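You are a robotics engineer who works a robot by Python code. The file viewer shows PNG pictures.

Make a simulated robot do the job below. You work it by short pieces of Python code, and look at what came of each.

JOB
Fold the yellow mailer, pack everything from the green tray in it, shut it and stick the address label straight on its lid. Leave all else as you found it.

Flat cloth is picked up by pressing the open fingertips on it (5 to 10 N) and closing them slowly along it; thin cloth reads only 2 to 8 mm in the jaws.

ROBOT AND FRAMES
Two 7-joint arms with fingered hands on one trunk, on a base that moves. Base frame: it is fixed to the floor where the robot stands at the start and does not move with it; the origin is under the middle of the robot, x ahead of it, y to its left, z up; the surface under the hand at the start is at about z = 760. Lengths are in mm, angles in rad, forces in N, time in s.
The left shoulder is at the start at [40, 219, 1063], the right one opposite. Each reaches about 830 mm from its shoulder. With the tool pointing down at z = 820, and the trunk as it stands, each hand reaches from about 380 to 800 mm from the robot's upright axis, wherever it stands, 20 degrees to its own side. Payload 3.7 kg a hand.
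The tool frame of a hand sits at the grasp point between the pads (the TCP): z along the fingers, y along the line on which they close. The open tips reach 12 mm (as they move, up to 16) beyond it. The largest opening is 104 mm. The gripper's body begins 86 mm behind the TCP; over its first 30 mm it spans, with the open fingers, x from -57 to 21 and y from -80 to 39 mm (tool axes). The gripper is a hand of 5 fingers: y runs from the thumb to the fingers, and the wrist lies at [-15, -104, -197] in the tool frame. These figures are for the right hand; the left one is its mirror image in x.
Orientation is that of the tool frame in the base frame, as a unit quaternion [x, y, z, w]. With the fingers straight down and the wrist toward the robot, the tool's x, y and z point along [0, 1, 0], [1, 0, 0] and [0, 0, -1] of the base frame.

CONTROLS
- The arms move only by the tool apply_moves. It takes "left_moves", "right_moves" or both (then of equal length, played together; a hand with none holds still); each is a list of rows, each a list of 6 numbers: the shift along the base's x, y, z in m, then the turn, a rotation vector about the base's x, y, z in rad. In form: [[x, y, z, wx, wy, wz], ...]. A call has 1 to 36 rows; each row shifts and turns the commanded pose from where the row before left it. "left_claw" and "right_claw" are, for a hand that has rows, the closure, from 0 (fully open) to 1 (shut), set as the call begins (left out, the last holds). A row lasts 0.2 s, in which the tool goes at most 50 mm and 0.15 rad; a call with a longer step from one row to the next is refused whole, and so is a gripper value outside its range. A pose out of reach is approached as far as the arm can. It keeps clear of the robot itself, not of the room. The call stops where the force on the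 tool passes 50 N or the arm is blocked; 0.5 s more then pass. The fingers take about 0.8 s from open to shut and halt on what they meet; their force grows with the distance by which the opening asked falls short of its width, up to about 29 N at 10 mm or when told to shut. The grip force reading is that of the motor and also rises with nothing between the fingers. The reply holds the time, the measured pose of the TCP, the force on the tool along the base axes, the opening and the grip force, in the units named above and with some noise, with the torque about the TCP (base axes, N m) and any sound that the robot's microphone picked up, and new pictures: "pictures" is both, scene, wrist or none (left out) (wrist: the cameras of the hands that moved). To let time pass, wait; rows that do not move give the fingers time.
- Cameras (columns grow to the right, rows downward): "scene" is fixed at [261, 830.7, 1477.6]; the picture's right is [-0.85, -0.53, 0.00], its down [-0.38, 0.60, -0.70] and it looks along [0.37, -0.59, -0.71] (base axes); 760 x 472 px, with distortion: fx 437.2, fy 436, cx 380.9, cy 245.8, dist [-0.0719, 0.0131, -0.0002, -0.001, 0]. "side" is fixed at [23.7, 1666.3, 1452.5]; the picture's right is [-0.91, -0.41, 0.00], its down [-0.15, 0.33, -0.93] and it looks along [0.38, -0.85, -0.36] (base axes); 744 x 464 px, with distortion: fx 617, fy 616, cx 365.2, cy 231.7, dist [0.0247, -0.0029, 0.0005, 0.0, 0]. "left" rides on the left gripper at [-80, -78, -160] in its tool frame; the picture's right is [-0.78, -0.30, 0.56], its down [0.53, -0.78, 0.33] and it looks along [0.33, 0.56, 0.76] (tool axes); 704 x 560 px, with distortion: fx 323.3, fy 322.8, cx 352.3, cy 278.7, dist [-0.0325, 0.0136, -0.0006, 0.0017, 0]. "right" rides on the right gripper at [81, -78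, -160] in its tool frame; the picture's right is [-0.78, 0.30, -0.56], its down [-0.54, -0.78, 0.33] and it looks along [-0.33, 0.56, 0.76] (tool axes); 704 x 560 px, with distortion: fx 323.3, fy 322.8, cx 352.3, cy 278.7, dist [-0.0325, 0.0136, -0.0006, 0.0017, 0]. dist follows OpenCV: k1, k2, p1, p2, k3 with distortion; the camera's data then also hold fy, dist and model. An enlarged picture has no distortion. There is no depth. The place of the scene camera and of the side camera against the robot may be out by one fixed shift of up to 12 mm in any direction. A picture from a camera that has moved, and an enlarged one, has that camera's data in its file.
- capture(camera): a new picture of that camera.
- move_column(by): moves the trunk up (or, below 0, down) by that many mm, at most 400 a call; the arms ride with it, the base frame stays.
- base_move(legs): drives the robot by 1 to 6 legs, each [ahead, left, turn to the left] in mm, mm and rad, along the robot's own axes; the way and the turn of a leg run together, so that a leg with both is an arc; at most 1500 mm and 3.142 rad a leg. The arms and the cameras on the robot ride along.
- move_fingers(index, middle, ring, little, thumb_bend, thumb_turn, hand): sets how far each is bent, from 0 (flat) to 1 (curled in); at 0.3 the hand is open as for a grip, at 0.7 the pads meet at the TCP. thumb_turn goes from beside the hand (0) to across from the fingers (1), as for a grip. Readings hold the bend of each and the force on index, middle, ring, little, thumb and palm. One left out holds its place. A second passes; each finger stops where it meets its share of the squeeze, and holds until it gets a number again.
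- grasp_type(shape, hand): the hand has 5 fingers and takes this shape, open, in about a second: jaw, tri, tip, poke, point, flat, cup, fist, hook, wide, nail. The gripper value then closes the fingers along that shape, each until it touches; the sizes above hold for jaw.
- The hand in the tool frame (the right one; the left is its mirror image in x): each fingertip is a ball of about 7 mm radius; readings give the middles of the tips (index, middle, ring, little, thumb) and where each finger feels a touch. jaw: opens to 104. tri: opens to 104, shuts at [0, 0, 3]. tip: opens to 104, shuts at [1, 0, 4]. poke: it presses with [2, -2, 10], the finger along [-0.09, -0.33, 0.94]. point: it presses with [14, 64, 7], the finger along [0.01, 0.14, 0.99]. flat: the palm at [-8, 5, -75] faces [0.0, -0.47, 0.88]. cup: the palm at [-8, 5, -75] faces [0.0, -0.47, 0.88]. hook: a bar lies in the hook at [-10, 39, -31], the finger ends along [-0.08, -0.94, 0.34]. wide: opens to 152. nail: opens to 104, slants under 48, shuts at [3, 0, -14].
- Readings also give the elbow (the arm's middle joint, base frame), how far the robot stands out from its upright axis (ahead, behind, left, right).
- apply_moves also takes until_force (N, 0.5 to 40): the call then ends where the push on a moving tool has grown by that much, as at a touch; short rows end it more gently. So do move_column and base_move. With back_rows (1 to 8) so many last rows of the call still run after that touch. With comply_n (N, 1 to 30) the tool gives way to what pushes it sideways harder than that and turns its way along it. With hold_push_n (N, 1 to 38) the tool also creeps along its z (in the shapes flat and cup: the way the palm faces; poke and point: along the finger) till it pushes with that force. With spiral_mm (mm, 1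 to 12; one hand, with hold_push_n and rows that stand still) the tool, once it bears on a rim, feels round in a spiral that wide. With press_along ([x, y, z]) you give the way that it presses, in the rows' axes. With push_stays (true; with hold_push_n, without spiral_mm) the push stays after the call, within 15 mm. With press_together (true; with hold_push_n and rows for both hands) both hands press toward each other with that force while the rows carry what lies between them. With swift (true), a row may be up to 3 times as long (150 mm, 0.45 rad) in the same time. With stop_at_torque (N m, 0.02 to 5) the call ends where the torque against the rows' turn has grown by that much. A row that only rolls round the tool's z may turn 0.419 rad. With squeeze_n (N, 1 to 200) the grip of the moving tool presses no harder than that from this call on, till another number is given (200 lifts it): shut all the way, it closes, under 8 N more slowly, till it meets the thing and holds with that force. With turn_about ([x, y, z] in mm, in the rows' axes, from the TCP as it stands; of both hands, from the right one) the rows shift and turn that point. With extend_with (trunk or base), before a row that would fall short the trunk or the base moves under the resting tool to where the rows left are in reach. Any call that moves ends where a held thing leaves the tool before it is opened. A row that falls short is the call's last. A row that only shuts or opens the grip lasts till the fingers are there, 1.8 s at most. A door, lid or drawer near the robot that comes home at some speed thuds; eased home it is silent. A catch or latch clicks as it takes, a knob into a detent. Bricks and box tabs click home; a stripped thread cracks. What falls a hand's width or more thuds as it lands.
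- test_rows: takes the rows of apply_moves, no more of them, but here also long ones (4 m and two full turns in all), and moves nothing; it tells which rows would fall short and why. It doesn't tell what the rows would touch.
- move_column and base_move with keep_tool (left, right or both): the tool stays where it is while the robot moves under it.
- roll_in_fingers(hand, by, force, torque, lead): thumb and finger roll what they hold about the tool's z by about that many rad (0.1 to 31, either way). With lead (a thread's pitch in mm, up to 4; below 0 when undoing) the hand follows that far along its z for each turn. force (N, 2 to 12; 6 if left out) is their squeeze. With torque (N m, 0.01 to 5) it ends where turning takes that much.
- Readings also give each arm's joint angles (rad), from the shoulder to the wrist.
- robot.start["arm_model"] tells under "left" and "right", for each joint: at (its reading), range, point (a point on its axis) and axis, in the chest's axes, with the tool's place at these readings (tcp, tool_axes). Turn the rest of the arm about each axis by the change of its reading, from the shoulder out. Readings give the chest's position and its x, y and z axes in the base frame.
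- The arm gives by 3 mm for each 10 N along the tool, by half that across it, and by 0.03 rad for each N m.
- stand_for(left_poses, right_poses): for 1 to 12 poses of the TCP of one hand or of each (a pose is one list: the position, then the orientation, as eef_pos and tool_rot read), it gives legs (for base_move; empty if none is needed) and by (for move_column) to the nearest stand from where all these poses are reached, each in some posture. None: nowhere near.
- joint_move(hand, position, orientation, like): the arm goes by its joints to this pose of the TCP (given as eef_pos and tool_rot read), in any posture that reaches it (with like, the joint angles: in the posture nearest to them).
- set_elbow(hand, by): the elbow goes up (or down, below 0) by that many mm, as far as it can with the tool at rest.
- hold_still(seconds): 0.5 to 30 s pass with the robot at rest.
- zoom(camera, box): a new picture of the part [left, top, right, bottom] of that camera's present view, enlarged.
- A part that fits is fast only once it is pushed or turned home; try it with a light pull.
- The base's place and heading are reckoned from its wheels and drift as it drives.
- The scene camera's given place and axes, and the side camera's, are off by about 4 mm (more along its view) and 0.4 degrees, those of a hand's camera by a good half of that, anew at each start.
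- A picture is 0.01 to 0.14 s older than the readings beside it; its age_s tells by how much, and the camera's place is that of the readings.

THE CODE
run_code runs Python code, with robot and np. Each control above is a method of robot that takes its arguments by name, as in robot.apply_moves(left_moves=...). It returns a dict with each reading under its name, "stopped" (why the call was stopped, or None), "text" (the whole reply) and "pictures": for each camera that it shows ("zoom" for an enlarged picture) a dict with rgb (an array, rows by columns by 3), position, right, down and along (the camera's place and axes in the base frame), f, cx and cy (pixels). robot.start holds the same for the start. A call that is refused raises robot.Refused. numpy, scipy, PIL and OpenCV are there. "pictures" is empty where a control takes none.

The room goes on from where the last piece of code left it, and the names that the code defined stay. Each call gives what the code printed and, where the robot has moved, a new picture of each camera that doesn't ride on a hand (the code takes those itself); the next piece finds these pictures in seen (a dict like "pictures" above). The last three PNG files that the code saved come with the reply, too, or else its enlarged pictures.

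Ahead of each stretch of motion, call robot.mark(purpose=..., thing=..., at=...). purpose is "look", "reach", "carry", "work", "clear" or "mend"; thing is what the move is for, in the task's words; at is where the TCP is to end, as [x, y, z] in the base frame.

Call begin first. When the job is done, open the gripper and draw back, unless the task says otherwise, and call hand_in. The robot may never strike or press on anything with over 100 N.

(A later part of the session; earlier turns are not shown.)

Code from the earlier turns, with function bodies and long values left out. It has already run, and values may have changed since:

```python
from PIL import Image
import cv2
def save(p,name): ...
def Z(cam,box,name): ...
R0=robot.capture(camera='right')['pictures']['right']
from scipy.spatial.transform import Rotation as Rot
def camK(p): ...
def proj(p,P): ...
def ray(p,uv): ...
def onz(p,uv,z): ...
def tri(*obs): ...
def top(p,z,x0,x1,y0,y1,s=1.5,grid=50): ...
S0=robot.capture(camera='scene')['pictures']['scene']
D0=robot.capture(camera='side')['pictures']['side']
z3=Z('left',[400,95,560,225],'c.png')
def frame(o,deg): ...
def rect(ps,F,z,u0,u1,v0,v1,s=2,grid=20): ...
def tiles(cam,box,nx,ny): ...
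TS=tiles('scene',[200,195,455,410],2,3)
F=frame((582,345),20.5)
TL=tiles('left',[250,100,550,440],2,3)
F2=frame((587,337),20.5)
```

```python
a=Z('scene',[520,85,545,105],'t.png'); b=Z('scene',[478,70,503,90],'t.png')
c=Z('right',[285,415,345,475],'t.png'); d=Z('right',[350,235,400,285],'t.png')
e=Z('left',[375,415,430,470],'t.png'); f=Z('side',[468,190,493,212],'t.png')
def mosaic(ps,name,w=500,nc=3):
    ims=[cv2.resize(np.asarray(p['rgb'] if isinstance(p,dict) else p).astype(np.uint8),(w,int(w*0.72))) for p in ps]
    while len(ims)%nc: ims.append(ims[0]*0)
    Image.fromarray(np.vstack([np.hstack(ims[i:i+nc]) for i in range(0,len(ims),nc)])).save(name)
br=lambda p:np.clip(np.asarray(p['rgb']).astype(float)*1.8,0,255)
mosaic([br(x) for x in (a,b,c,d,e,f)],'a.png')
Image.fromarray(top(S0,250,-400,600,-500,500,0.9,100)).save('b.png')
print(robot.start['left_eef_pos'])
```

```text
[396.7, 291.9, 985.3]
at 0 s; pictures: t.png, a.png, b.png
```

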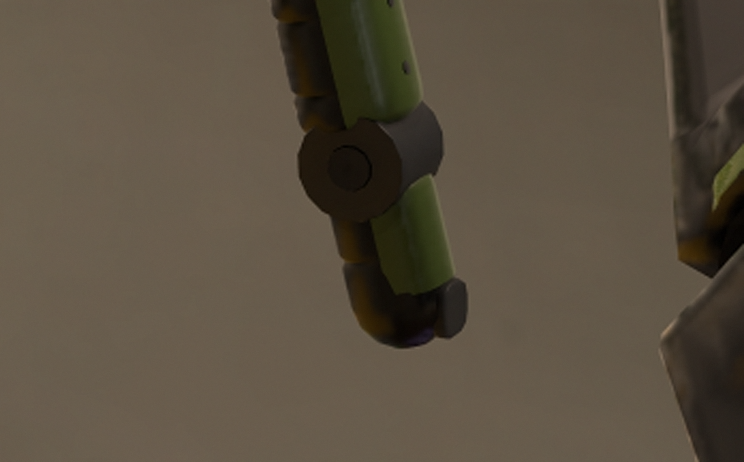

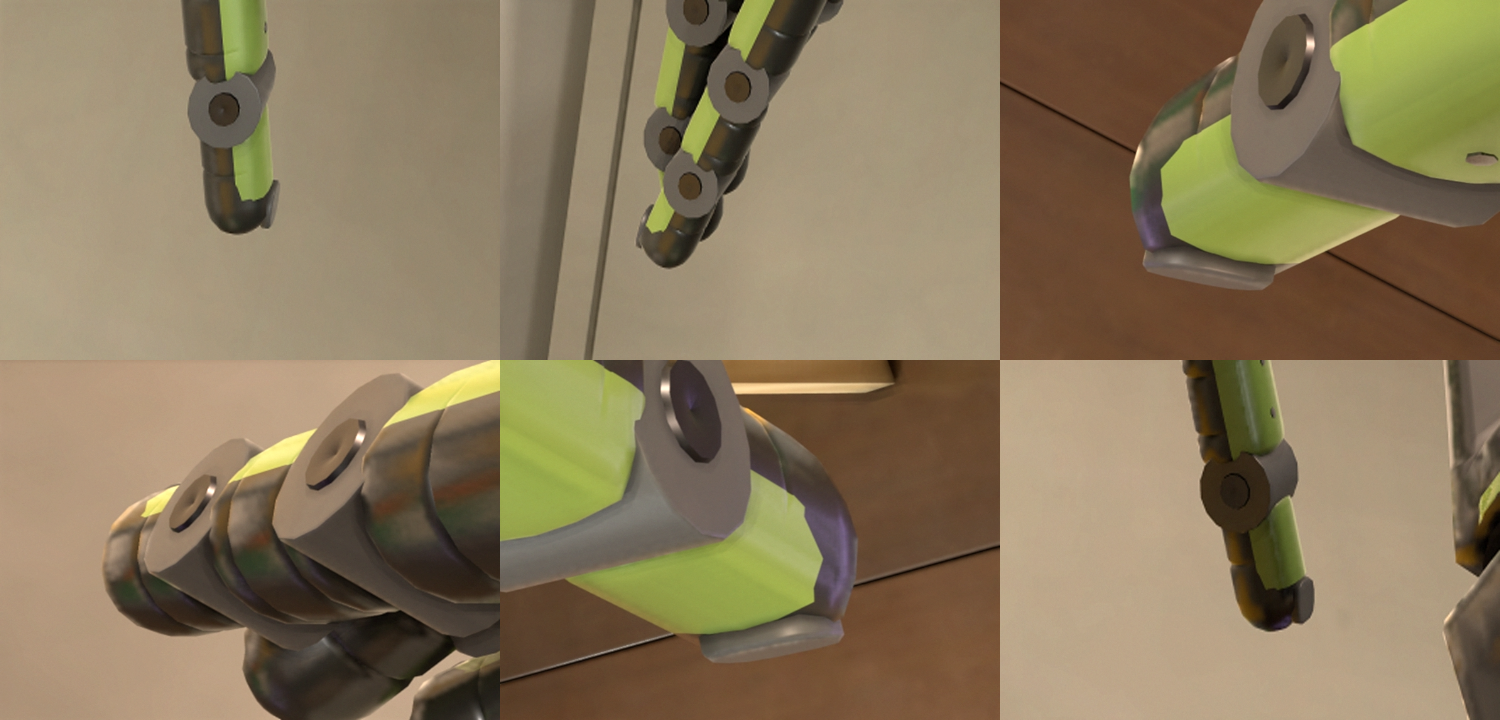

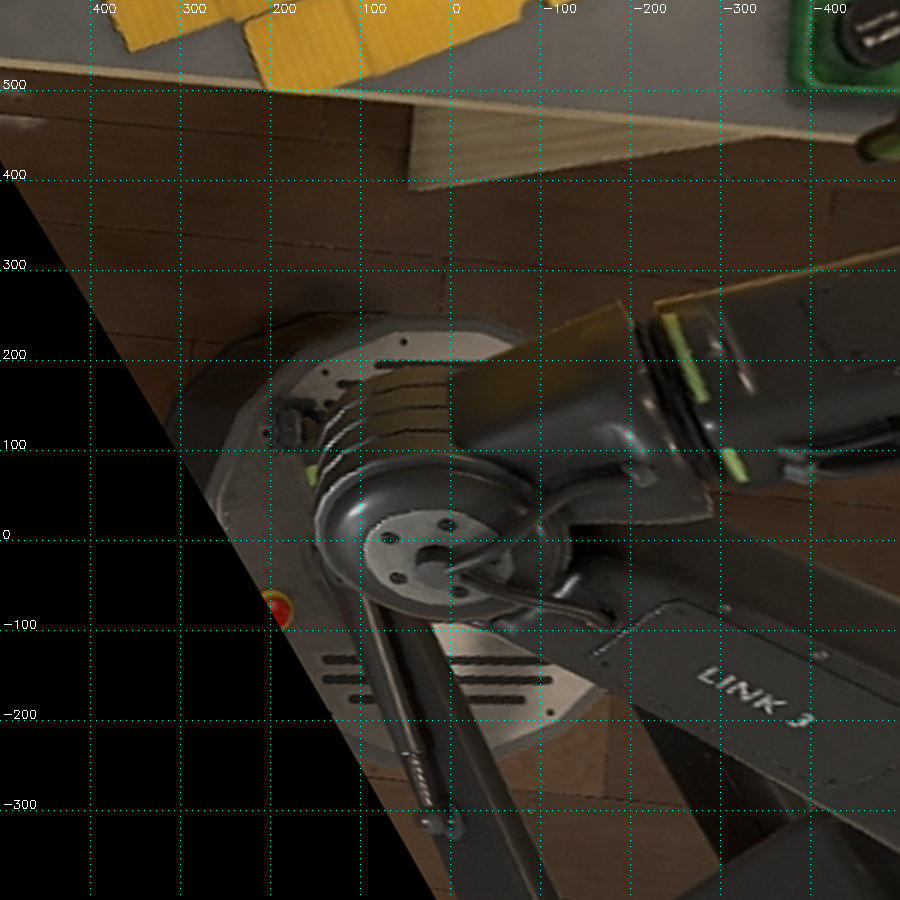

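```python
from scipy.optimize import least_squares
AM=robot.start['arm_model']
def fk(h,q,pts=False):
    m=AM[h]; R=np.eye(3); t=np.zeros(3); J=[]
    for i in range(7):
        a=np.array(m['axis'][i]); a=a/np.linalg.norm(a); p=np.array(m['point'][i])
        J.append(R@p+t)
        Ri=Rot.from_rotvec(a*(q[i]-m['at'][i])).as_matrix()
        t=t+R@(p-Ri@p); R=R@Ri
    P=R@np.array(m['tcp'])+t; T=R@np.array(m['tool_axes']).T
    return (P,T,np.array(J)) if pts else (P,T)
def ik(h,P,T,q0,chest,w=0.02):
    co,cR=chest; Pc=cR.T@(P-co); Tc=cR.T@T; rg=np.array(AM[h]['range'])
    def f(q):
        p,t=fk(h,q); return np.r_[(p-Pc)/100,Rot.from_matrix(t@Tc.T).as_rotvec()*2,w*(q-q0)]
    s=least_squares(f,np.clip(q0,rg[:,0]+.06,rg[:,1]-.06),bounds=(rg[:,0]+.05,rg[:,1]-.05)); e=f(s.x)
    return s.x,np.linalg.norm(e[:3])*100,np.linalg.norm(e[3:6])/2
T0=np.array([[0,1,0],[1,0,0],[0,0,-1.]]).T
def ori(yaw,tilt=0,roll=0):
    # yaw: heading of tool y (deg, base); tilt>0: tool z swings toward that heading; roll about the heading
    return Rot.from_euler('z',yaw,degrees=True).as_matrix()@Rot.from_euler('x',roll,degrees=True).as_matrix()@Rot.from_euler('y',-tilt,degrees=True).as_matrix()@T0
print(ori(0,30).round(2))
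thumb=np.array([0,-60,2.]); 
def chk(name,h,tip,yaw,tilt,off,d,zc,roll=0):
    T=ori(yaw,tilt,roll); P=np.array([d+tip[0],tip[1],763+tip[2]])-T@off
    q,ep,er=ik(h,P,T,np.array(AM[h]['at']),(np.array([0,0,zc]),np.eye(3)))
    J=fk(h,q,True)[2]
    print(f'{name:12s}{h:6s}',q.round(2),round(ep,1),round(er,2),'elbow',(J[3]+[0,0,zc]).round(0),'wrist',(J[5]+[0,0,zc]).round(0))
for d,zc in ((540,1063),(540,1150),(500,1100)):
    print(d,zc)
    chk('front','left',(-150,50,5),0,35,thumb,d,zc)
    chk('front45','left',(-150,50,5),-30,35,thumb,d,zc)
    chk('side','left',(0,265,5),-90,35,thumb,d,zc)
    chk('side60','left',(0,265,5),-60,35,thumb,d,zc)
    chk('wing','left',(200,165,5),-60,35,thumb,d,zc)
    chk('inner','left',(-15,100,20),-90,0,thumb*0,d,zc)
    chk('hold','right',(0,-50,5),60,0,thumb*0,d,zc)
    chk('side','right',(0,-265,5),70,35,thumb,d,zc)
    chk('inner','right',(-15,-100,20),90,0,thumb*0,d,zc)
```

```text
[[ 0.    0.87  0.5 ]
 [ 1.    0.    0.  ]
 [ 0.    0.5  -0.87]]
540 1063
front       left   [ 0.62  0.48 -1.29  2.26 -0.49 -1.62  1.26] 0.0 0.0 elbow [212. 348. 831.] wrist [239.  65. 906.]
front45     left   [ 0.31  0.59 -0.84  2.29 -0.06 -0.91  0.71] 0.0 0.0 elbow [135. 382. 809.] wrist [267. 138. 906.]
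side        left   [ 0.85  0.42 -0.1   0.83  1.63 -1.81 -1.52] 0.1 0.0 elbow [270. 347. 888.] wrist [555. 416. 906.]
side60      left   [ 0.52  0.48  0.    1.35  1.56 -1.3  -1.12] 0.0 0.0 elbow [197. 364. 830.] wrist [477. 403. 906.]
wing        left   [ 1.25  0.12 -0.11  0.13  1.45 -0.99 -1.64] 26.7 0.13 elbow [344. 253. 985.] wrist [627. 285. 914.]
inner       left   [ 0.92  0.38 -0.65  1.31  1.34 -1.57 -0.98] 0.1 0.0 elbow [286. 325. 896.] wrist [540. 205. 980.]
hold        right  [ 1.77  0.45 -2.21  1.59 -1.58  0.37 -2.95] 7.4 0.09 elbow [ 327. -344. 1111.] wrist [ 475. -139.  963.]
side        right  [ 1.61  0.87 -2.24  1.2  -2.81 -0.92 -2.06] 0.1 0.0 elbow [ 256. -451. 1061.] wrist [ 502. -412.  906.]
inner       right  [ 1.97  0.49 -2.52  1.81 -1.93  0.06 -2.95] 30.5 0.38 elbow [ 308. -358. 1160.] wrist [ 432. -185.  958.]
540 1150
front       left   [ 0.49  0.49 -1.36  2.05 -0.66 -1.43  1.44] 0.0 0.0 elbow [178. 352. 899.] wrist [239.  65. 906.]
front45     left   [ 0.06  0.48 -0.73  2.08 -0.17 -0.61  0.59] 0.0 0.0 elbow [ 71. 353. 865.] wrist [267. 138. 906.]
side        left   [ 0.91  0.37 -0.14  0.44  1.54 -1.77 -1.86] 0.3 0.0 elbow [285. 330. 984.] wrist [554. 416. 906.]
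side60      left   [ 0.48  0.41  0.01  1.14  1.57 -1.27 -1.38] 0.1 0.0 elbow [190. 344. 901.] wrist [477. 403. 906.]
wing        left   [ 1.13  0.1  -0.08  0.13  1.5  -0.89 -1.79] 42.4 0.19 elbow [ 333.  248. 1034.] wrist [605. 275. 927.]
inner       left   [ 0.82  0.35 -0.69  1.18  1.29 -1.43 -1.14] 0.1 0.0 elbow [269. 316. 955.] wrist [540. 205. 980.]
hold        right  [ 1.65  0.33 -2.38  1.44 -1.58  0.16 -2.95] 6.2 0.08 elbow [ 343. -310. 1161.] wrist [ 479. -141.  964.]
side        right  [ 1.33  0.77 -2.1   0.97 -2.81 -0.99 -2.17] 0.1 0.0 elbow [ 269. -428. 1083.] wrist [ 502. -412.  906.]
inner       right  [ 1.66  0.42 -2.52  1.3  -2.81 -0.53 -2.14] 10.8 0.22 elbow [ 333. -339. 1161.] wrist [ 508. -230.  951.]
500 1100
front       left   [ 0.51  0.5  -1.4   2.27 -0.65 -1.63  1.34] 0.0 0.0 elbow [183. 353. 852.] wrist [199.  65. 906.]
front45     left   [ 0.13  0.6  -0.86  2.31 -0.25 -0.83  0.76] 0.0 0.0 elbow [ 86. 386. 835.] wrist [227. 138. 906.]
side        left   [ 0.65  0.45 -0.05  1.03  1.67 -1.79 -1.5 ] 0.1 0.0 elbow [228. 354. 886.] wrist [515. 416. 906.]
side60      left   [ 0.35  0.46  0.07  1.46  1.56 -1.29 -1.16] 0.0 0.0 elbow [154. 362. 842.] wrist [438. 403. 906.]
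wing        left   [ 1.18  0.13 -0.09  0.14  1.48 -1.06 -1.71] 12.2 0.06 elbow [ 338.  258. 1001.] wrist [615. 295. 911.]
inner       left   [ 0.78  0.46 -0.67  1.48  1.33 -1.5  -0.93] 0.0 0.0 elbow [254. 347. 906.] wrist [500. 205. 980.]
hold        right  [ 1.74  0.46 -2.28  1.65 -1.6   0.29 -2.95] 1.7 0.02 elbow [ 328. -347. 1136.] wrist [ 455. -146.  965.]
side        right  [ 1.54  0.95 -2.22  1.33 -2.81 -0.85 -2.18] 0.0 0.0 elbow [ 235. -469. 1082.] wrist [ 462. -412.  906.]
inner       right  [ 1.9   0.51 -2.52  1.85 -1.98  0.07 -2.95] 24.7 0.31 elbow [ 311. -365. 1177.] wrist [ 414. -188.  967.]
at 0 s; pictures: none, as the robot has not moved
```

```python
def pose(r,h): return np.array(r[h+'_eef_pos'],float),Rot.from_quat(r[h+'_tool_rot']).as_matrix()
def tips(r,h):
    P,T=pose(r,h); return P+np.array(r[h+'_fingertips'])@T.T
def plane(p,O,A,B,a0,a1,b0,b1,s=6,grid=10,gain=1.6):
    aa=np.arange(a0,a1,1/s); bb=np.arange(b0,b1,1/s); Bb,Aa=np.meshgrid(bb,aa,indexing='ij')
    uv=proj(p,O+Aa[...,None]*A+Bb[...,None]*B).astype(np.float32)
    im=cv2.remap(np.clip(np.asarray(p['rgb'])*gain,0,255).astype(np.uint8),uv[...,0],uv[...,1],cv2.INTER_CUBIC)
    for a in range(int(np.ceil((a0+.5)/grid)*grid),int(a1),grid):
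        c=int((a-a0)*s); im[::6,c]=(0,255,255); cv2.putText(im,str(a),(c+2,12),0,0.38,(255,255,255),1)
    for b in range(int(np.ceil((b0+.5)/grid)*grid),int(b1),grid):
        c=int((b-b0)*s); im[c,::6]=(0,255,255); cv2.putText(im,str(b),(2,c-2),0,0.38,(255,255,255),1)
    return im
def zat(cam,P,half):
    base=robot.capture(camera=cam)['pictures'][cam]; uv=proj(base,P); o,R=camK(base); k=base['f']*half/((np.array(P)-o)@R[2])
    h,w=np.asarray(base['rgb']).shape[:2]
    bx=[max(0,uv[0]-k),max(0,uv[1]-k),min(w,uv[0]+k),min(h,uv[1]+k)]
    return robot.zoom(camera=cam,box=[int(round(v)) for v in bx])['pictures']['zoom']
r0=robot.start
P,T=pose(r0,'right'); zz=zat('side',P+T@[0,-10,-70],130)
Image.fromarray(plane(zz,P,T[:,1],T[:,2],-170,100,-230,40,3.5,20)).save('a.png')
P,T=pose(r0,'left'); zz=zat('side',P+T@[0,-10,-70],130)
Image.fromarray(plane(zz,P,T[:,1],T[:,2],-170,100,-230,40,3.5,20)).save('b.png')
zz=zat('side',tips(r0,'left')[4],30)
Image.fromarray(plane(zz,tips(r0,'left')[4],T[:,1],T[:,2],-35,35,-50,30,10,5)).save('c.png')
```

```text
at 0 s; pictures: a.png, b.png, c.png
```

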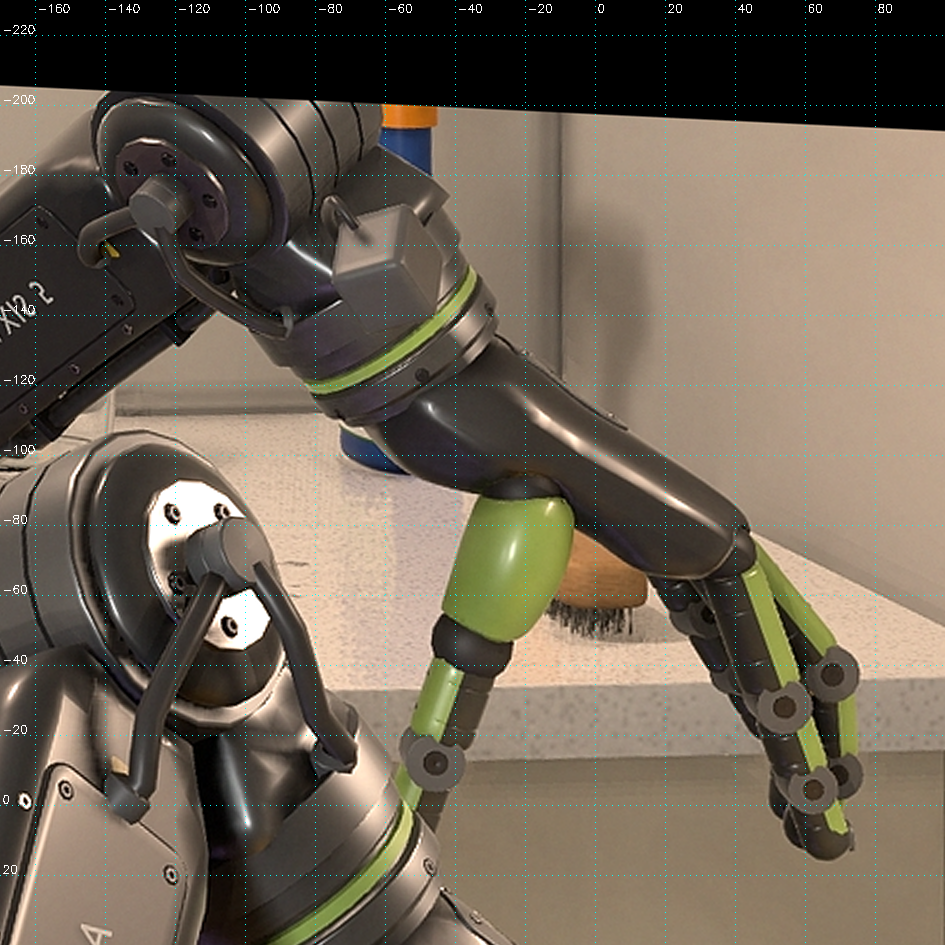

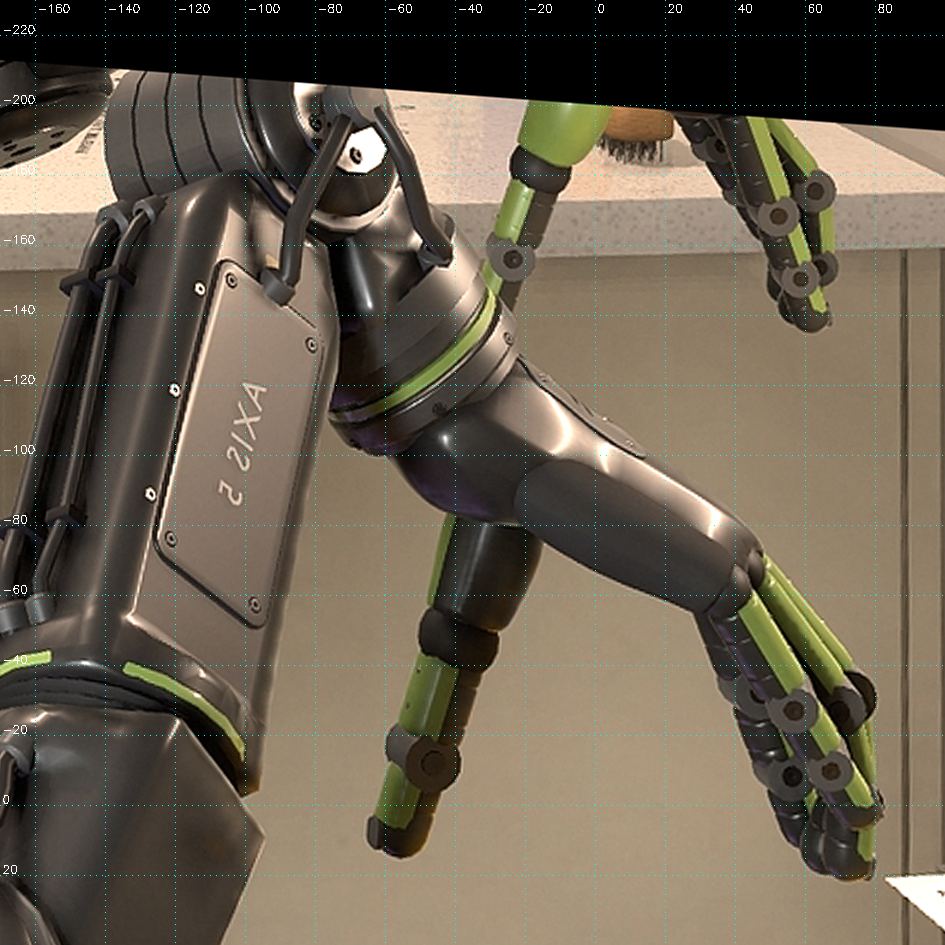

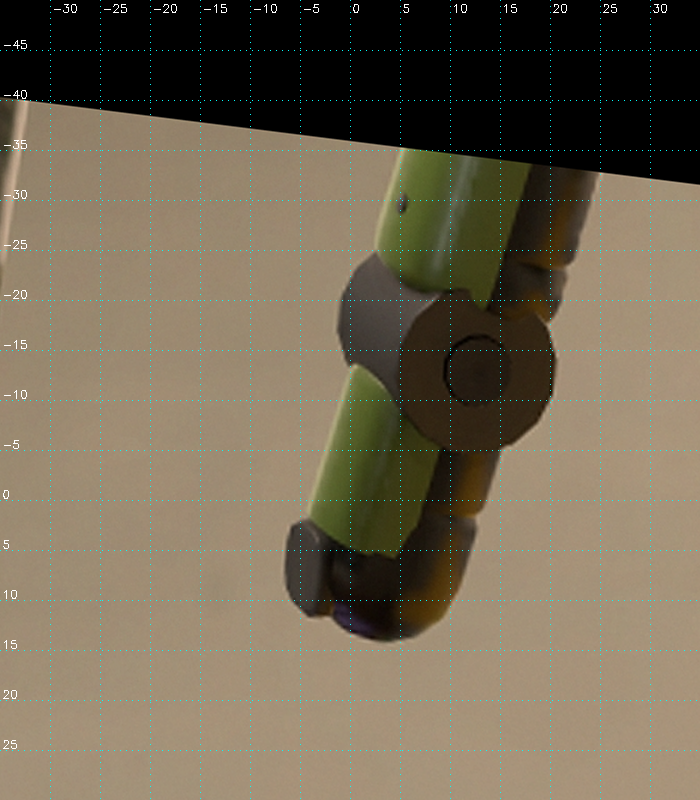

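```python
for a,b in (((237,98),None),): pass
zr=Z('right',[80,100,180,250],'t.png')
print(tri((z3,(237,98)),(R0,(143,145))),tri((z3,(584,187)),(R0,(122,231))))
BC=np.array([583.8,331,763.]); BA=21.6
def B(u,v,z=0):
    a=np.radians(BA); return BC+np.array([u*np.cos(a)-v*np.sin(a),u*np.sin(a)+v*np.cos(a),z])
flatL=np.array([10,106,-19.]); pointR=np.array([14,64,0.])
keys=[('wing0','left',(205,170,7),-80,50),('wing1','left',(200,100,25),-80,12),('lid90','left',(82,90,120),-90,5),('lid120','left',(20,90,108),-90,10),
('front0','left',(-148,70,7),-10,65),('front1','left',(-55,70,53),-10,55),('earF','left',(-82,165,35),-30,60),('earB','left',(85,165,35),-95,50),('side0','left',(0,262,7),-90,55),('side1','left',(0,125,120),-90,30),('side2','left',(0,45,60),-90,70),('side3','left',(0,95,20),-90,95),
('hold30','right',(-35,-25,7),30,28),('hold90','right',(-25,-25,7),90,28)]
def stand(x,y,hd,zc):
    ch=(np.array([x,y,zc]),Rot.from_euler('z',hd,degrees=True).as_matrix()); q={'left':np.array(AM['left']['at']),'right':np.array([1.0,0.7,-0.8,1.7,1.1,-1.6,0.5])}
    print('stand',x,y,hd,zc)
    for n,h,t,yaw,sl in keys:
        T=ori(BA+yaw,28-sl); P=B(*t)-T@(flatL if h=='left' else pointR)
        qq,ep,er=ik(h,P,T,q[h],ch); q[h]=qq; J=fk(h,qq,True)[2]@ch[1].T+ch[0]
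        print(f'  {n:8s}',qq.round(2),round(ep),round(er,2),'elb',J[3].round(0),'wr',J[5].round(0))
stand(110,310,0,1063); stand(110,260,8,1063)
```

```text
(array([750.01568263, 118.49756097, 756.80481171]), [1.5, 1.5]) (array([629.86606305,  64.10430938, 748.4503956 ]), [1.9, 1.9])
stand 110 310 0 1063
  wing0    [ 1.01  0.71 -0.68  1.21  1.17 -1.66 -0.75] 0 0.0 elb [368. 725. 945.] wr [ 649.  676. 1014.]
  wing1    [ 0.62  0.64 -0.3   1.24  1.48 -1.23 -1.05] 0 0.0 elb [314. 712. 865.] wr [605. 714. 901.]
  lid90    [ 0.44  0.76 -0.18  1.71  1.66 -1.3  -0.89] 0 0.0 elb [265. 743. 861.] wr [535. 692. 965.]
  lid120   [ 0.28  0.83 -0.14  1.98  1.59 -1.27 -0.71] 0 0.0 elb [228. 761. 862.] wr [480. 661. 975.]
  front0   [ 1.12  0.28 -1.29  2.29  1.32 -1.96  2.1 ] 0 0.0 elb [429. 599. 933.] wr [ 360.  334. 1039.]
  front1   [ 1.26  0.41 -1.25  2.23  1.29 -1.96  1.9 ] 0 0.0 elb [435. 636. 979.] wr [ 401.  359. 1070.]
  earF     [ 1.18  0.83 -1.17  2.46  1.44 -1.84  1.41] 8 0.05 elb [362. 749. 984.] wr [ 382.  467. 1060.]
  earB     [ 1.13  1.   -1.04  1.68  1.52 -1.54 -0.67] 0 0.0 elb [320. 787. 995.] wr [ 570.  640. 1042.]
  side0    [ 1.01  1.42 -1.1   2.09  1.55 -1.39 -0.54] 0 0.0 elb [ 209.  839. 1036.] wr [ 453.  676. 1024.]
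  side1    [ 1.06  1.28 -0.97  2.11  1.76 -1.18 -0.45] 0 0.0 elb [ 247.  828. 1022.] wr [ 467.  639. 1069.]
  side2    [ 1.49  0.52 -1.36  1.72  1.53 -1.84 -0.  ] 0 0.0 elb [ 433.  669. 1045.] wr [ 558.  409. 1096.]
  side3    [ 1.65  0.31 -1.74  1.51  1.65 -1.96 -0.01] 0 0.0 elb [ 456.  607. 1085.] wr [ 584.  345. 1046.]
  hold30   [ 0.77  0.69 -0.94  2.06  0.93 -1.24  0.2 ] 0 0.0 elb [335. -99. 889.] wr [479. 145. 967.]
  hold90   [ 1.    0.32 -0.83  1.22  1.49 -1.63 -1.25] 0 0.0 elb [413.   3. 910.] wr [659. 153. 967.]
stand 110 260 8 1063
  wing0    [ 1.16  0.52 -0.74  0.89  1.12 -1.64 -0.98] 0 0.0 elb [359. 663. 966.] wr [ 649.  676. 1014.]
  wing1    [ 0.84  0.49 -0.37  0.92  1.47 -1.33 -1.25] 0 0.0 elb [318. 654. 888.] wr [605. 714. 901.]
  lid90    [ 0.63  0.63 -0.27  1.48  1.66 -1.44 -1.02] 0 0.0 elb [258. 687. 866.] wr [535. 692. 965.]
  lid120   [ 0.47  0.73 -0.24  1.79  1.62 -1.41 -0.85] 0 0.0 elb [214. 704. 859.] wr [480. 661. 975.]
  front0   [ 1.11  0.34 -1.26  2.31  1.33 -1.96  1.91] 0 0.0 elb [379. 607. 933.] wr [ 360.  334. 1039.]
  front1   [ 1.23  0.43 -1.21  2.21  1.26 -1.95  1.7 ] 0 0.0 elb [380. 635. 972.] wr [ 401.  359. 1070.]
  earF     [ 1.14  0.89 -1.11  2.44  1.4  -1.82  1.17] 0 0.0 elb [281. 742. 982.] wr [ 364.  471. 1061.]
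  earB     [ 1.18  0.84 -1.03  1.47  1.49 -1.61 -0.86] 0 0.0 elb [297. 733. 988.] wr [ 570.  640. 1042.]
  side0    [ 1.03  1.24 -1.05  1.89  1.53 -1.5  -0.73] 0 0.0 elb [ 182.  788. 1011.] wr [ 453.  676. 1024.]
  side1    [ 1.06  1.12 -0.91  1.92  1.78 -1.32 -0.62] 0 0.0 elb [ 217.  776. 1000.] wr [ 467.  639. 1069.]
  side2    [ 1.46  0.45 -1.31  1.63  1.46 -1.87 -0.18] 0 0.0 elb [ 390.  642. 1036.] wr [ 558.  409. 1096.]
  side3    [ 1.64  0.25 -1.73  1.44  1.57 -1.96 -0.17] 0 0.0 elb [ 418.  585. 1083.] wr [ 584.  345. 1046.]
  hold30   [ 0.74  0.71 -0.94  2.14  0.82 -1.28  0.38] 0 0.0 elb [ 383. -120.  887.] wr [479. 145. 967.]
  hold90   [ 0.93  0.41 -0.78  1.35  1.47 -1.58 -1.11] 0 0.0 elb [439. -30. 899.] wr [659. 153. 967.]
at 0 s; pictures: t.png
```

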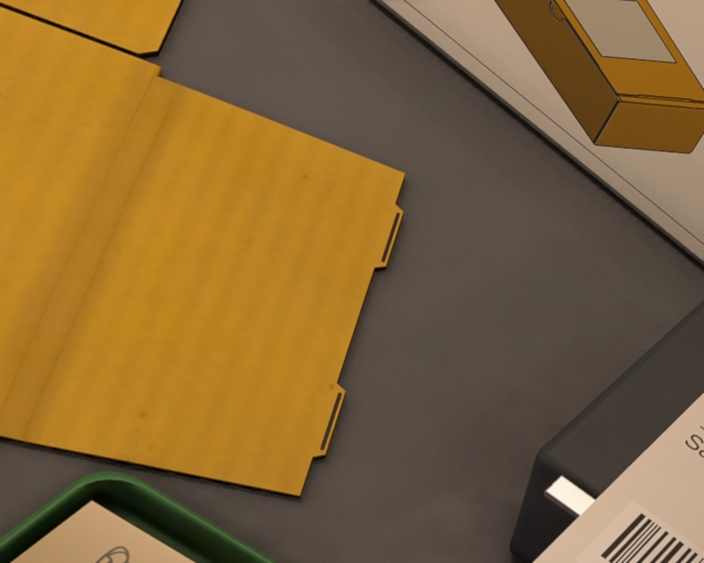

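```python
robot.mark(purpose='reach',thing='yellow mailer',at=[560,300,800])
r=robot.move_column(by=60)
r=robot.base_move(legs=[[125,274,0.09]])
print(r['text'])
```

```text
time: 3.8
left_eef_pos: [483.6, 599.4, 1044.7]
left_tool_rot: [0.676, 0.737, -0.002, 0.0]
left_ft_force: [0.5, -0.4, 0.5]
left_torque: [-0.05, -0.03, -0.01]
left_grip_width: 103.4
left_gripper_force: 0.0
left_shape: jaw
left_bend: [0.3, 0.3, 0.3, 0.3, 0.3, 0.97]
left_finger forces: [0.1, 0.0, 0.1, 0.0, 0.1, 0.1]
left_fingertips: [[-5.1, 58.9, 2.8], [11.4, 58.2, 4.6], [28.6, 59.9, -0.3], [42.7, 57.4, -18.4], [-0.8, -58.9, 1.4]]
left_joint angles: [0.965, 1.08, -0.316, 2.281, 1.234, -1.897, 0.812]
left_elbow: [248.5, 782.3, 1050.7]
right_eef_pos: [652.9, 183.1, 1091.7]
right_tool_rot: [0.677, 0.736, -0.004, 0.0]
right_ft_force: [0.1, -0.5, -0.3]
right_torque: [-0.03, 0.0, 0.0]
right_grip_width: 103.6
right_gripper_force: 0.1
right_shape: jaw
right_bend: [0.3, 0.3, 0.3, 0.3, 0.3, 0.97]
right_finger forces: [0.0, 0.0, 0.0, 0.1, 0.0, 0.1]
right_fingertips: [[6.0, 58.1, 3.1], [-10.2, 58.8, 4.3], [-28.3, 58.7, -0.3], [-43.3, 57.3, -19.0], [0.4, -58.9, 1.6]]
right_joint angles: [1.607, 0.59, -1.058, 1.747, -2.044, 1.78, -2.166]
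right_elbow: [458.1, -80.6, 1142.7]
trunk travel left (down, up): [-359.0, 112.0]
robot x, y, heading: [110.1, 273.0, 0.09]
stands out: [605.0, 368.0, 577.0, 455.0]
chest position: [115.8, 275.3, 1121.1]
chest axes: [[0.9964, 0.0848, -0.0022], [-0.0848, 0.9964, -0.0017], [0.002, 0.0019, 1.0]]
at 4 s; pictures: scene, side
```

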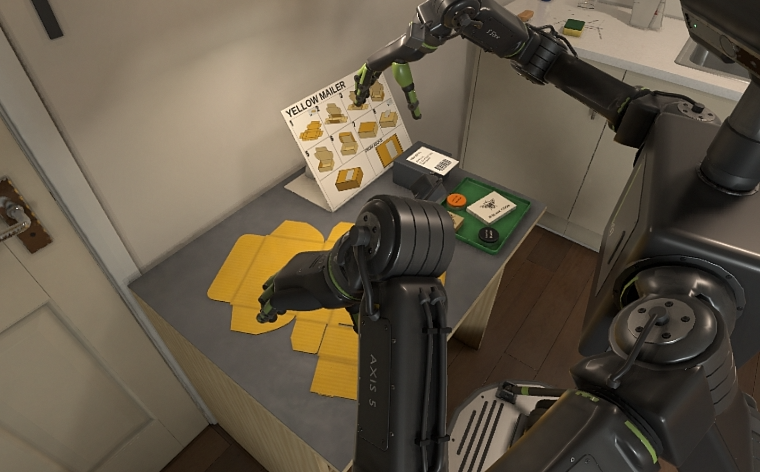

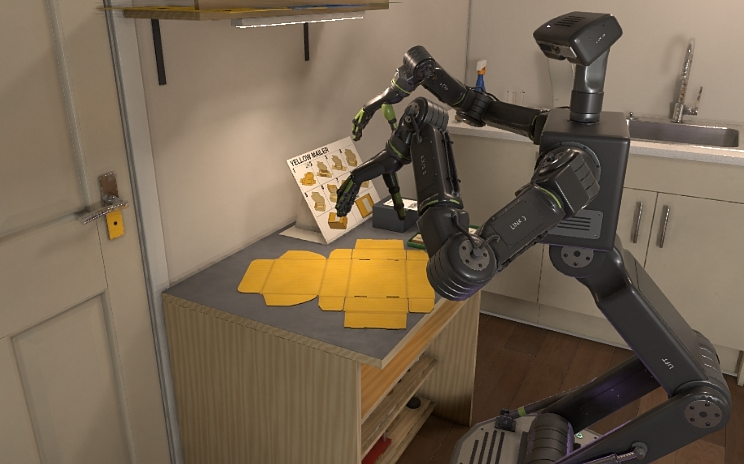

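```python
rS=r
L1=robot.capture(camera='left')['pictures']['left']; R1=robot.capture(camera='right')['pictures']['right']
trayS=Z('scene',[385,135,535,265],'t.png')
mosaic([L1,R1],'c.png',700,2)
TL=tiles('left',[0,0,704,560],3,3) if False else [L1]
F=frame(BC,BA)
Image.fromarray(rect([L1],F,763,-160,370,-270,270,2)).save('a.png')
Image.fromarray(rect([R1],F,763,-160,370,-270,270,2)).save('b.png')
```

```text
at 4 s; pictures: c.png, a.png, b.png
```

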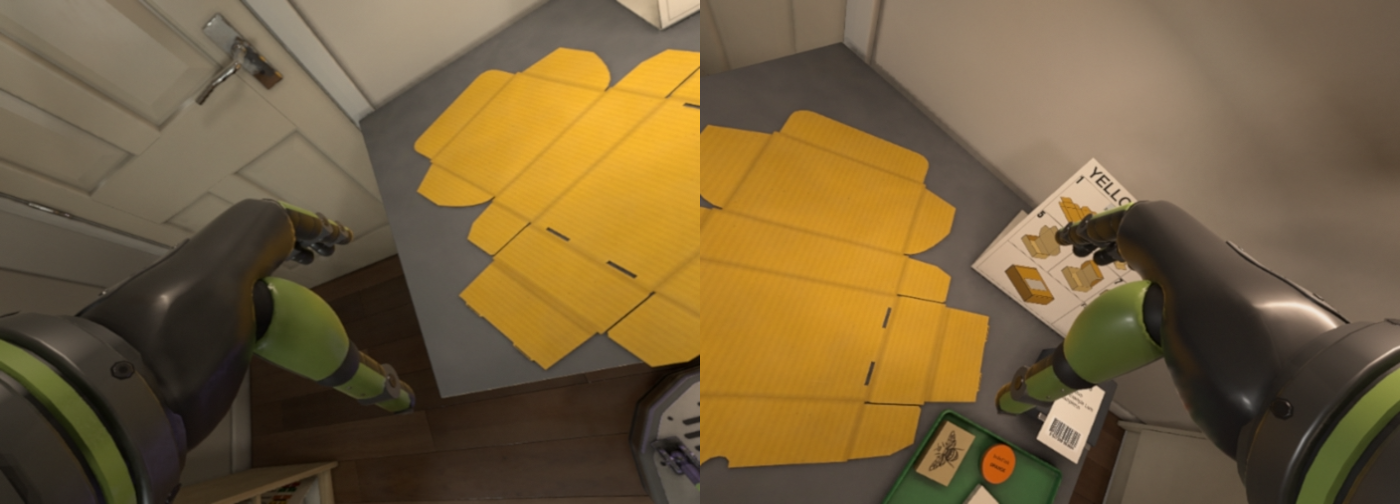

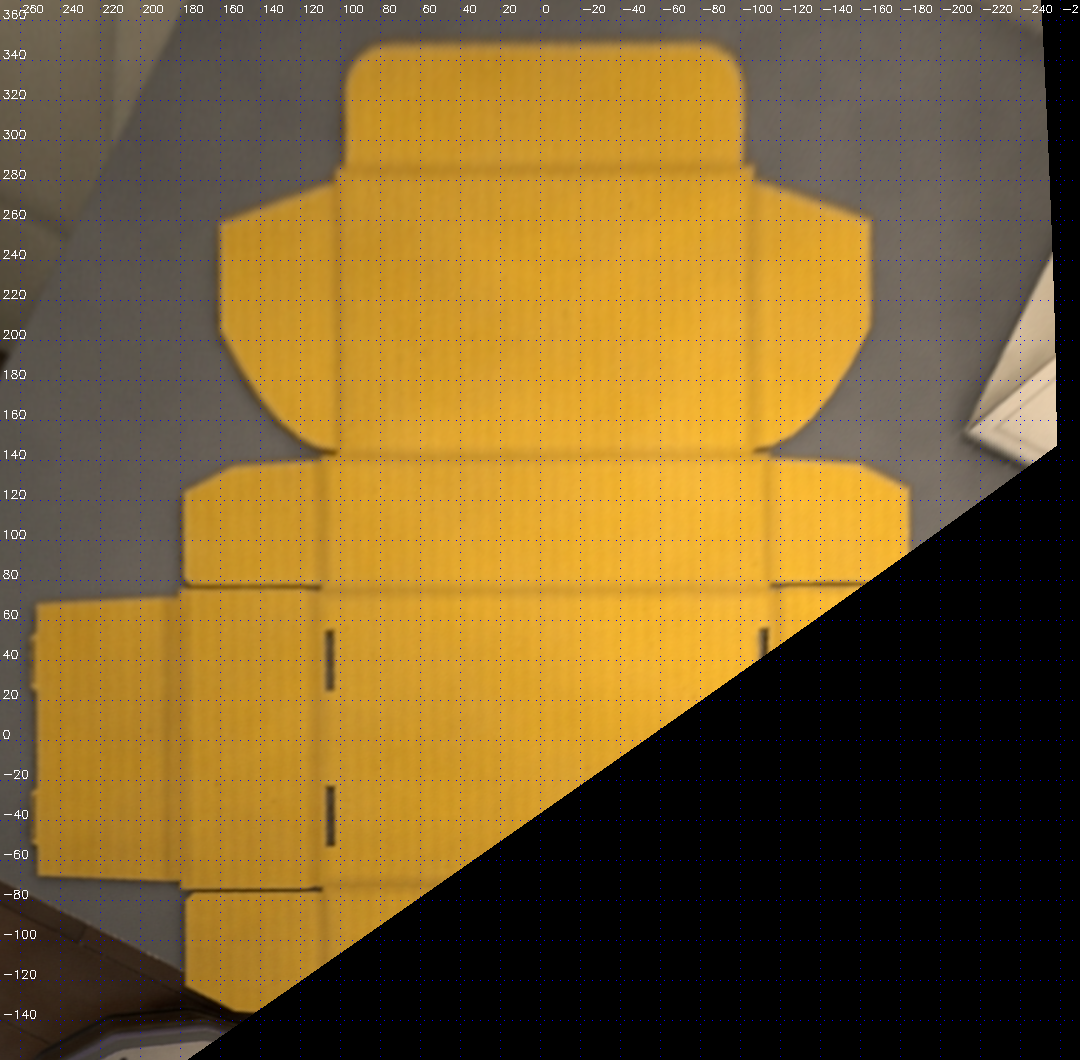

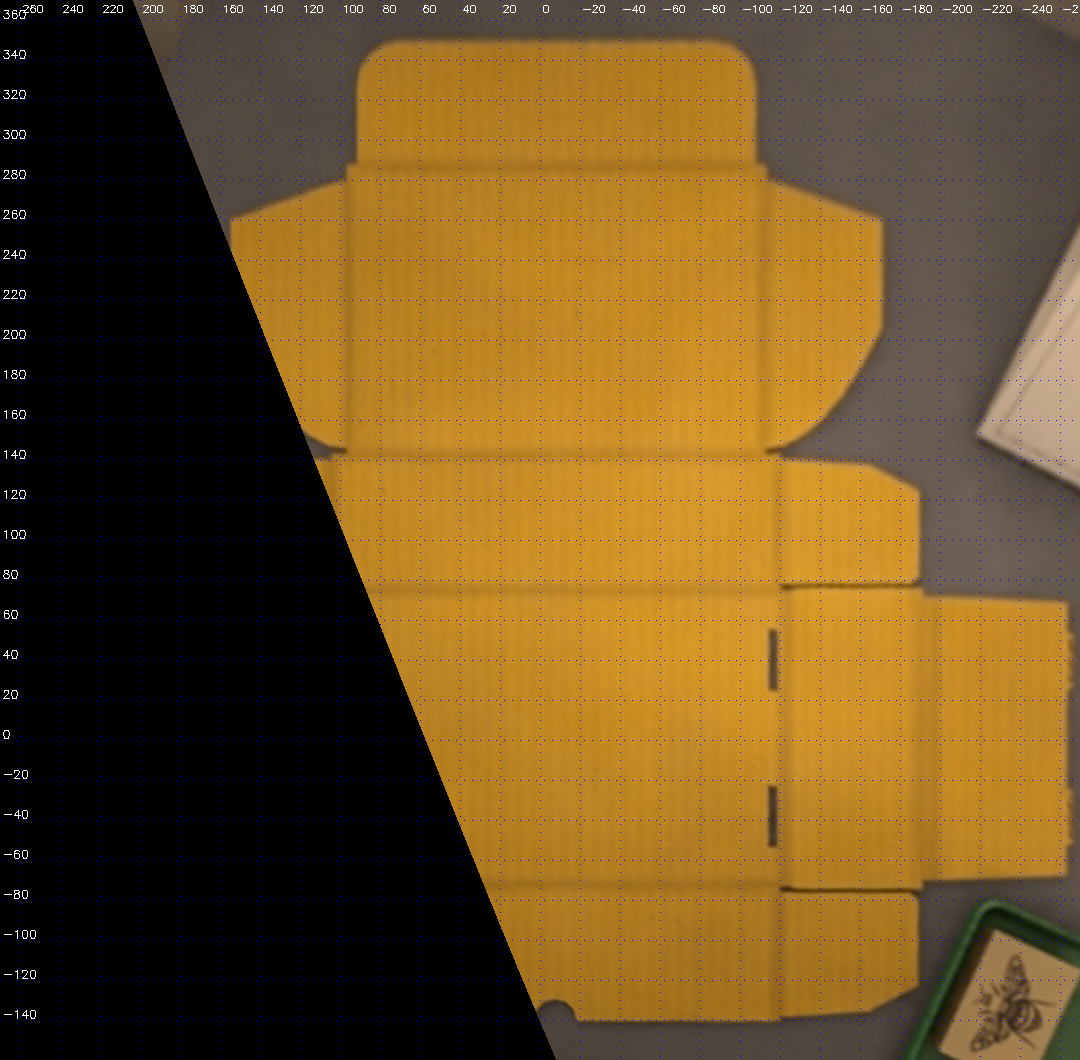

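```python
BC=np.array([587.4,325.4,760.]); BA=21.6
last=[rS]
def quat(T): return Rot.from_matrix(T).as_quat().tolist()
def toB(P):
    a=np.radians(BA); d=np.asarray(P,float)-BC; return np.stack([d[...,0]*np.cos(a)+d[...,1]*np.sin(a),-d[...,0]*np.sin(a)+d[...,1]*np.cos(a),d[...,2]],-1)
def vB(F):
    a=np.radians(BA); return np.array([F[0]*np.cos(a)+F[1]*np.sin(a),-F[0]*np.sin(a)+F[1]*np.cos(a),F[2]])
def dB(u,v,z=0): return B(u,v,z)-BC
def show(r,hs=('left','right')):
    last[0]=r
    print('t',r['time'],'stopped:',r['stopped'])
    for h in hs:
        print(' ',h,'tcpB',toB(r[h+'_eef_pos']).round(1),'F(uvz)',vB(r[h+'_ft_force']).round(1),'ff',r[h+'_finger forces'],'q',np.round(r[h+'_joint angles'],2),'elb',np.round(r[h+'_elbow']))
        print('     tipsB',toB(tips(r,h)).round(1).tolist())
    known=('left_','right_','time','trunk','robot x','stands','chest')
    for l in r['text'].split('\n'):
        if not l.startswith(known): print('  #',l)
def rows(P0,T0_,wps,off,step=35,astep=0.13):
    # wps: list of (tip position, orientation[, n rows]); the point off of the tool goes straight between them
    off=np.asarray(off,float); out=[]; Pp,Tp=P0,T0_; tp=P0+T0_@off; Ta=T0_
    for w in wps:
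        t1,T1=np.asarray(w[0],float),w[1]; rv=Rot.from_matrix(T1@Ta.T).as_rotvec()
        n=w[2] if len(w)>2 else 1
        n=max(n,int(np.ceil(max(np.linalg.norm(t1-tp)/step,np.linalg.norm((t1-T1@off)-Pp)/step,np.linalg.norm(rv)/astep))))
        for i in range(1,n+1):
            T=Rot.from_rotvec(rv*i/n).as_matrix()@Ta; P=tp+(t1-tp)*i/n-T@off
            out.append(list((P-Pp)/1000)+list(Rot.from_matrix(T@Tp.T).as_rotvec())); Pp,Tp=P,T
        tp,Ta=t1,T1
    return [[float(x) for x in r] for r in out]
def plan(h,wps,off,**k):
    P,T=pose(last[0],h); return rows(P,T,wps,off,**k)
def go(h,wps,off,step=35,astep=0.13,test=False,**k):
    R=plan(h,wps,off,step=step,astep=astep)
    if test: print(len(R),robot.test_rows(**{h+'_moves':R})['text']); return
    r=robot.apply_moves(**{h+'_moves':R},**k); show(r,(h,)); return r
def O(yaw,tilt=0,roll=0): return ori(BA+yaw,tilt,roll)
def chest(r): return np.array(r['chest position']),np.array(r['chest axes']).T
print('card corners',tri((S0,(281,110)),(D0,(287,160))),tri((S0,(377,61)),(D0,(350,137))))
ch=chest(rS); Th=O(30); Ph=B(-35,-25,70)-Th@pointR
qh,ep,er=ik('right',Ph,Th,np.array([0.77,0.69,-0.94,2.06,0.93,-1.24,0.2]),ch); print(qh.round(2),ep,er)
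q0=np.array(rS['right_joint angles'])
for s in np.linspace(0,1,9):
    P,T,J=fk('right',q0+(qh-q0)*s,True); print((ch[1]@P+ch[0]).round(0),(ch[1]@J[5]+ch[0]).round(0))
```

```text
card corners (array([937.11291723, 184.99449011, 995.4665276 ]), [3.6, 3.6]) (array([ 900.38284313, -159.45383123,  995.35700983]), [4.6, 4.6])
[ 0.74  0.7  -0.93  2.12  0.86 -1.27  0.31] 0.0028057498865958967 2.753438686279649e-05
[ 651.  182. 1091.] [ 548.  159. 1288.]
[ 591.  293. 1077.] [ 552.  158. 1251.]
[ 529.  361. 1126.] [ 552.  156. 1214.]
[ 522.  375. 1202.] [ 548.  154. 1178.]
[ 578.  350. 1240.] [ 540.  152. 1144.]
[ 657.  313. 1196.] [ 530.  149. 1111.]
[ 695.  281. 1077.] [ 516.  146. 1081.]
[652. 257. 935.] [ 500.  143. 1053.]
[535. 230. 830.] [ 482.  139. 1027.]
at 4 s; pictures: none, as the robot has not moved
```

```python
robot.mark(purpose='reach',thing='yellow mailer floor',at=Ph.round().tolist())
r=robot.grasp_type(shape='point',hand='right'); print(r['right_fingertips'],r['right_bend'])
r=robot.joint_move(hand='right',position=Ph.tolist(),orientation=quat(Th),like=qh.tolist())
r=robot.grasp_type(shape='flat',hand='left'); print(r['left_fingertips'],r['left_bend'])
show(r)
R2=robot.capture(camera='right')['pictures']['right']; save(R2,'a.png')
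P,T=pose(r,'left'); zz=zat('side',P+T@[0,20,-70],130); save(zz,'b.png')
```

```text
[[14.1, 66.1, -1.3], [-10.0, -8.3, -51.9], [-24.5, -10.9, -57.6], [-37.3, -9.7, -60.8], [18.7, 32.4, -26.7]] [0.26, 0.96, 0.96, 0.96, 0.97, 0.57]
Traceback (most recent call last):
  File "code17", line 3, in <module>
    r=robot.joint_move(hand='right',position=Ph.tolist(),orientation=quat(Th),like=qh.tolist())
Refused: it found no way there; nothing moved
at 5 s; pictures: scene, side
```

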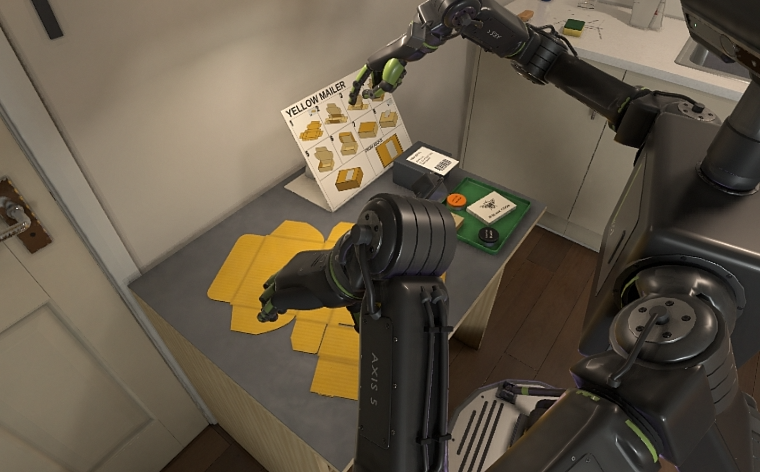

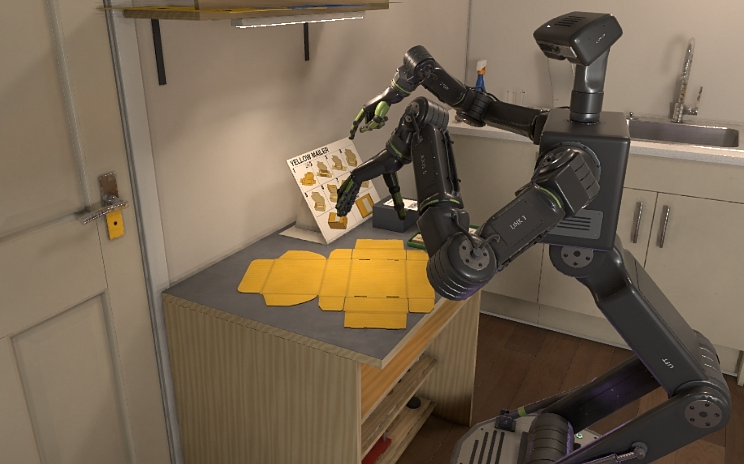

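```python
pointR=np.array([14.1,66.1,-1.3])
def dev(h,qa,qb):
    Ps=np.array([fk(h,qa+(qb-qa)*s)[0] for s in np.linspace(0,1,25)]); a,b=Ps[0],Ps[-1]
    t=np.clip((Ps-a)@(b-a)/((b-a)@(b-a)),0,1); return np.linalg.norm(Ps-a-t[:,None]*(b-a),axis=1).max()
print(dev('right',q0,qh))
res=[]
for hz in (70,140,220):
  for yaw in (30,55,80):
    for tilt in (0,20,40):
      for like in ([0.77,0.69,-0.94,2.06,0.93,-1.24,0.2],[1.2,1.0,-1.3,2.0,1.3,-1.0,0.0],[1.5,1.1,-1.7,2.0,1.6,-0.7,0.0],[0.4,0.3,-0.5,2.0,0.5,-1.3,0.3]):
        T=O(yaw,tilt); P=B(-35,-25,hz)-T@pointR
        q,ep,er=ik('right',P,T,np.array(like),ch)
        if ep<1: res.append((round(dev('right',q0,q)),hz,yaw,tilt,q.round(2).tolist()))
res.sort(); 
for x in res[:25]: print(x)
```

```text
257.6239869864551
(194, 70, 30, 40, [0.16, 0.8, -0.76, 2.02, 0.56, -0.19, 0.12])
(200, 70, 30, 40, [0.13, 0.79, -0.72, 2.02, 0.66, -0.21, 0.01])
(203, 70, 30, 20, [0.78, 0.96, -1.27, 2.17, 0.49, -0.6, 0.63])
(204, 70, 30, 40, [0.11, 0.77, -0.69, 2.02, 0.73, -0.22, -0.08])
(204, 140, 30, 40, [0.23, 0.86, -0.69, 2.2, 0.55, -0.37, 0.26])
(204, 220, 30, 40, [0.56, 1.01, -0.84, 2.34, 0.49, -0.5, 0.61])
(210, 140, 30, 40, [0.19, 0.83, -0.64, 2.2, 0.62, -0.4, 0.16])
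(211, 70, 30, 20, [0.6, 0.92, -1.06, 2.17, 0.58, -0.67, 0.45])
(213, 140, 30, 40, [0.18, 0.81, -0.61, 2.2, 0.65, -0.41, 0.12])
(218, 70, 55, 40, [0.46, 0.79, -0.84, 1.67, 2.21, -0.62, -1.46])
(219, 220, 30, 40, [0.44, 0.94, -0.69, 2.34, 0.61, -0.56, 0.43])
(220, 70, 55, 40, [0.32, 0.67, -0.59, 1.67, 1.97, -0.77, -1.32])
(221, 70, 30, 20, [0.4, 0.82, -0.81, 2.17, 0.66, -0.76, 0.24])
(221, 70, 55, 20, [0.83, 0.9, -1.15, 1.84, 1.68, -0.63, -0.71])
(222, 140, 30, 20, [1.06, 1.02, -1.37, 2.28, 0.65, -0.69, 0.7])
(223, 140, 30, 40, [0.12, 0.75, -0.53, 2.2, 0.74, -0.46, -0.02])
(227, 70, 55, 20, [0.5, 0.73, -0.68, 1.84, 1.47, -0.93, -0.71])
(227, 70, 55, 20, [1.09, 0.94, -1.5, 1.84, 1.86, -0.46, -0.78])
(227, 70, 80, 20, [1.05, 0.7, -1.28, 1.39, 2.17, -1.05, -1.37])
(228, 140, 55, 40, [0.62, 0.91, -0.92, 1.83, 2.2, -0.54, -1.24])
(228, 140, 80, 40, [0.88, 0.67, -1.02, 1.33, 2.4, -1.17, -1.53])
(229, 70, 80, 40, [0.8, 0.59, -1.02, 1.15, 2.38, -1.22, -1.7])
(229, 140, 30, 20, [0.82, 0.97, -1.09, 2.28, 0.72, -0.78, 0.53])
(229, 140, 55, 40, [0.44, 0.79, -0.65, 1.83, 1.95, -0.7, -1.1])
(231, 70, 80, 20, [0.87, 0.63, -0.96, 1.39, 1.94, -1.2, -1.28])
at 5 s; pictures: none, as the robot has not moved
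```

```python
from scipy.optimize import minimize
Th=O(30); Ph=B(-35,-25,60)-Th@pointR
qh,ep,er=ik('right',Ph,Th,np.array([0.77,0.69,-0.94,2.06,0.93,-1.24,0.2]),ch)
def plen(h,qs):
    Ps=np.vstack([[fk(h,a+(b-a)*s)[0] for s in np.linspace(0,1,10)] for a,b in zip(qs[:-1],qs[1:])]); return np.linalg.norm(np.diff(Ps,axis=0),axis=1).sum(),Ps
def cost(qm):
    L,Ps=plen('right',[q0,qm,qh]); W=Ps@ch[1].T+ch[0]
    return L/300+np.sum((qm-q0)**2+(qh-qm)**2)*0.25+max(0,900-W[:13,2].min())/30+max(0,W[:,0].max()-720)/30
s=minimize(cost,(q0+qh)/2,method='Nelder-Mead',options={'maxiter':1500}); qm=s.x
if abs(qm[5])<0.35: qm[5]=-0.35
print(qm.round(2),dev('right',q0,qm),dev('right',qm,qh)); L,Ps=plen('right',[q0,qm,qh]); print((Ps@ch[1].T+ch[0]).round(0)[::2])
print((fk('right',qm,True)[2]@ch[1].T+ch[0]).round(0))
```

```text
[ 0.94  1.04 -1.28  1.89 -0.62  0.35 -0.78] 95.96572613703441 67.99544094582453
[[ 651.  182. 1091.]
 [ 612.  237. 1022.]
 [ 574.  276.  998.]
 [ 571.  286.  995.]
 [ 605.  258.  971.]
 [ 626.  229.  941.]
 [ 673.  225.  965.]
 [ 691.  212.  937.]
 [ 662.  212.  881.]
 [ 585.  224.  832.]]
[[ 167.  128. 1122.]
 [ 173.   59. 1122.]
 [ 219.  -19. 1093.]
 [ 342. -190. 1021.]
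 [ 412. -129. 1000.]
 [ 531.   28.  970.]
 [ 546.   79.  958.]]
at 5 s; pictures: none, as the robot has not moved
```

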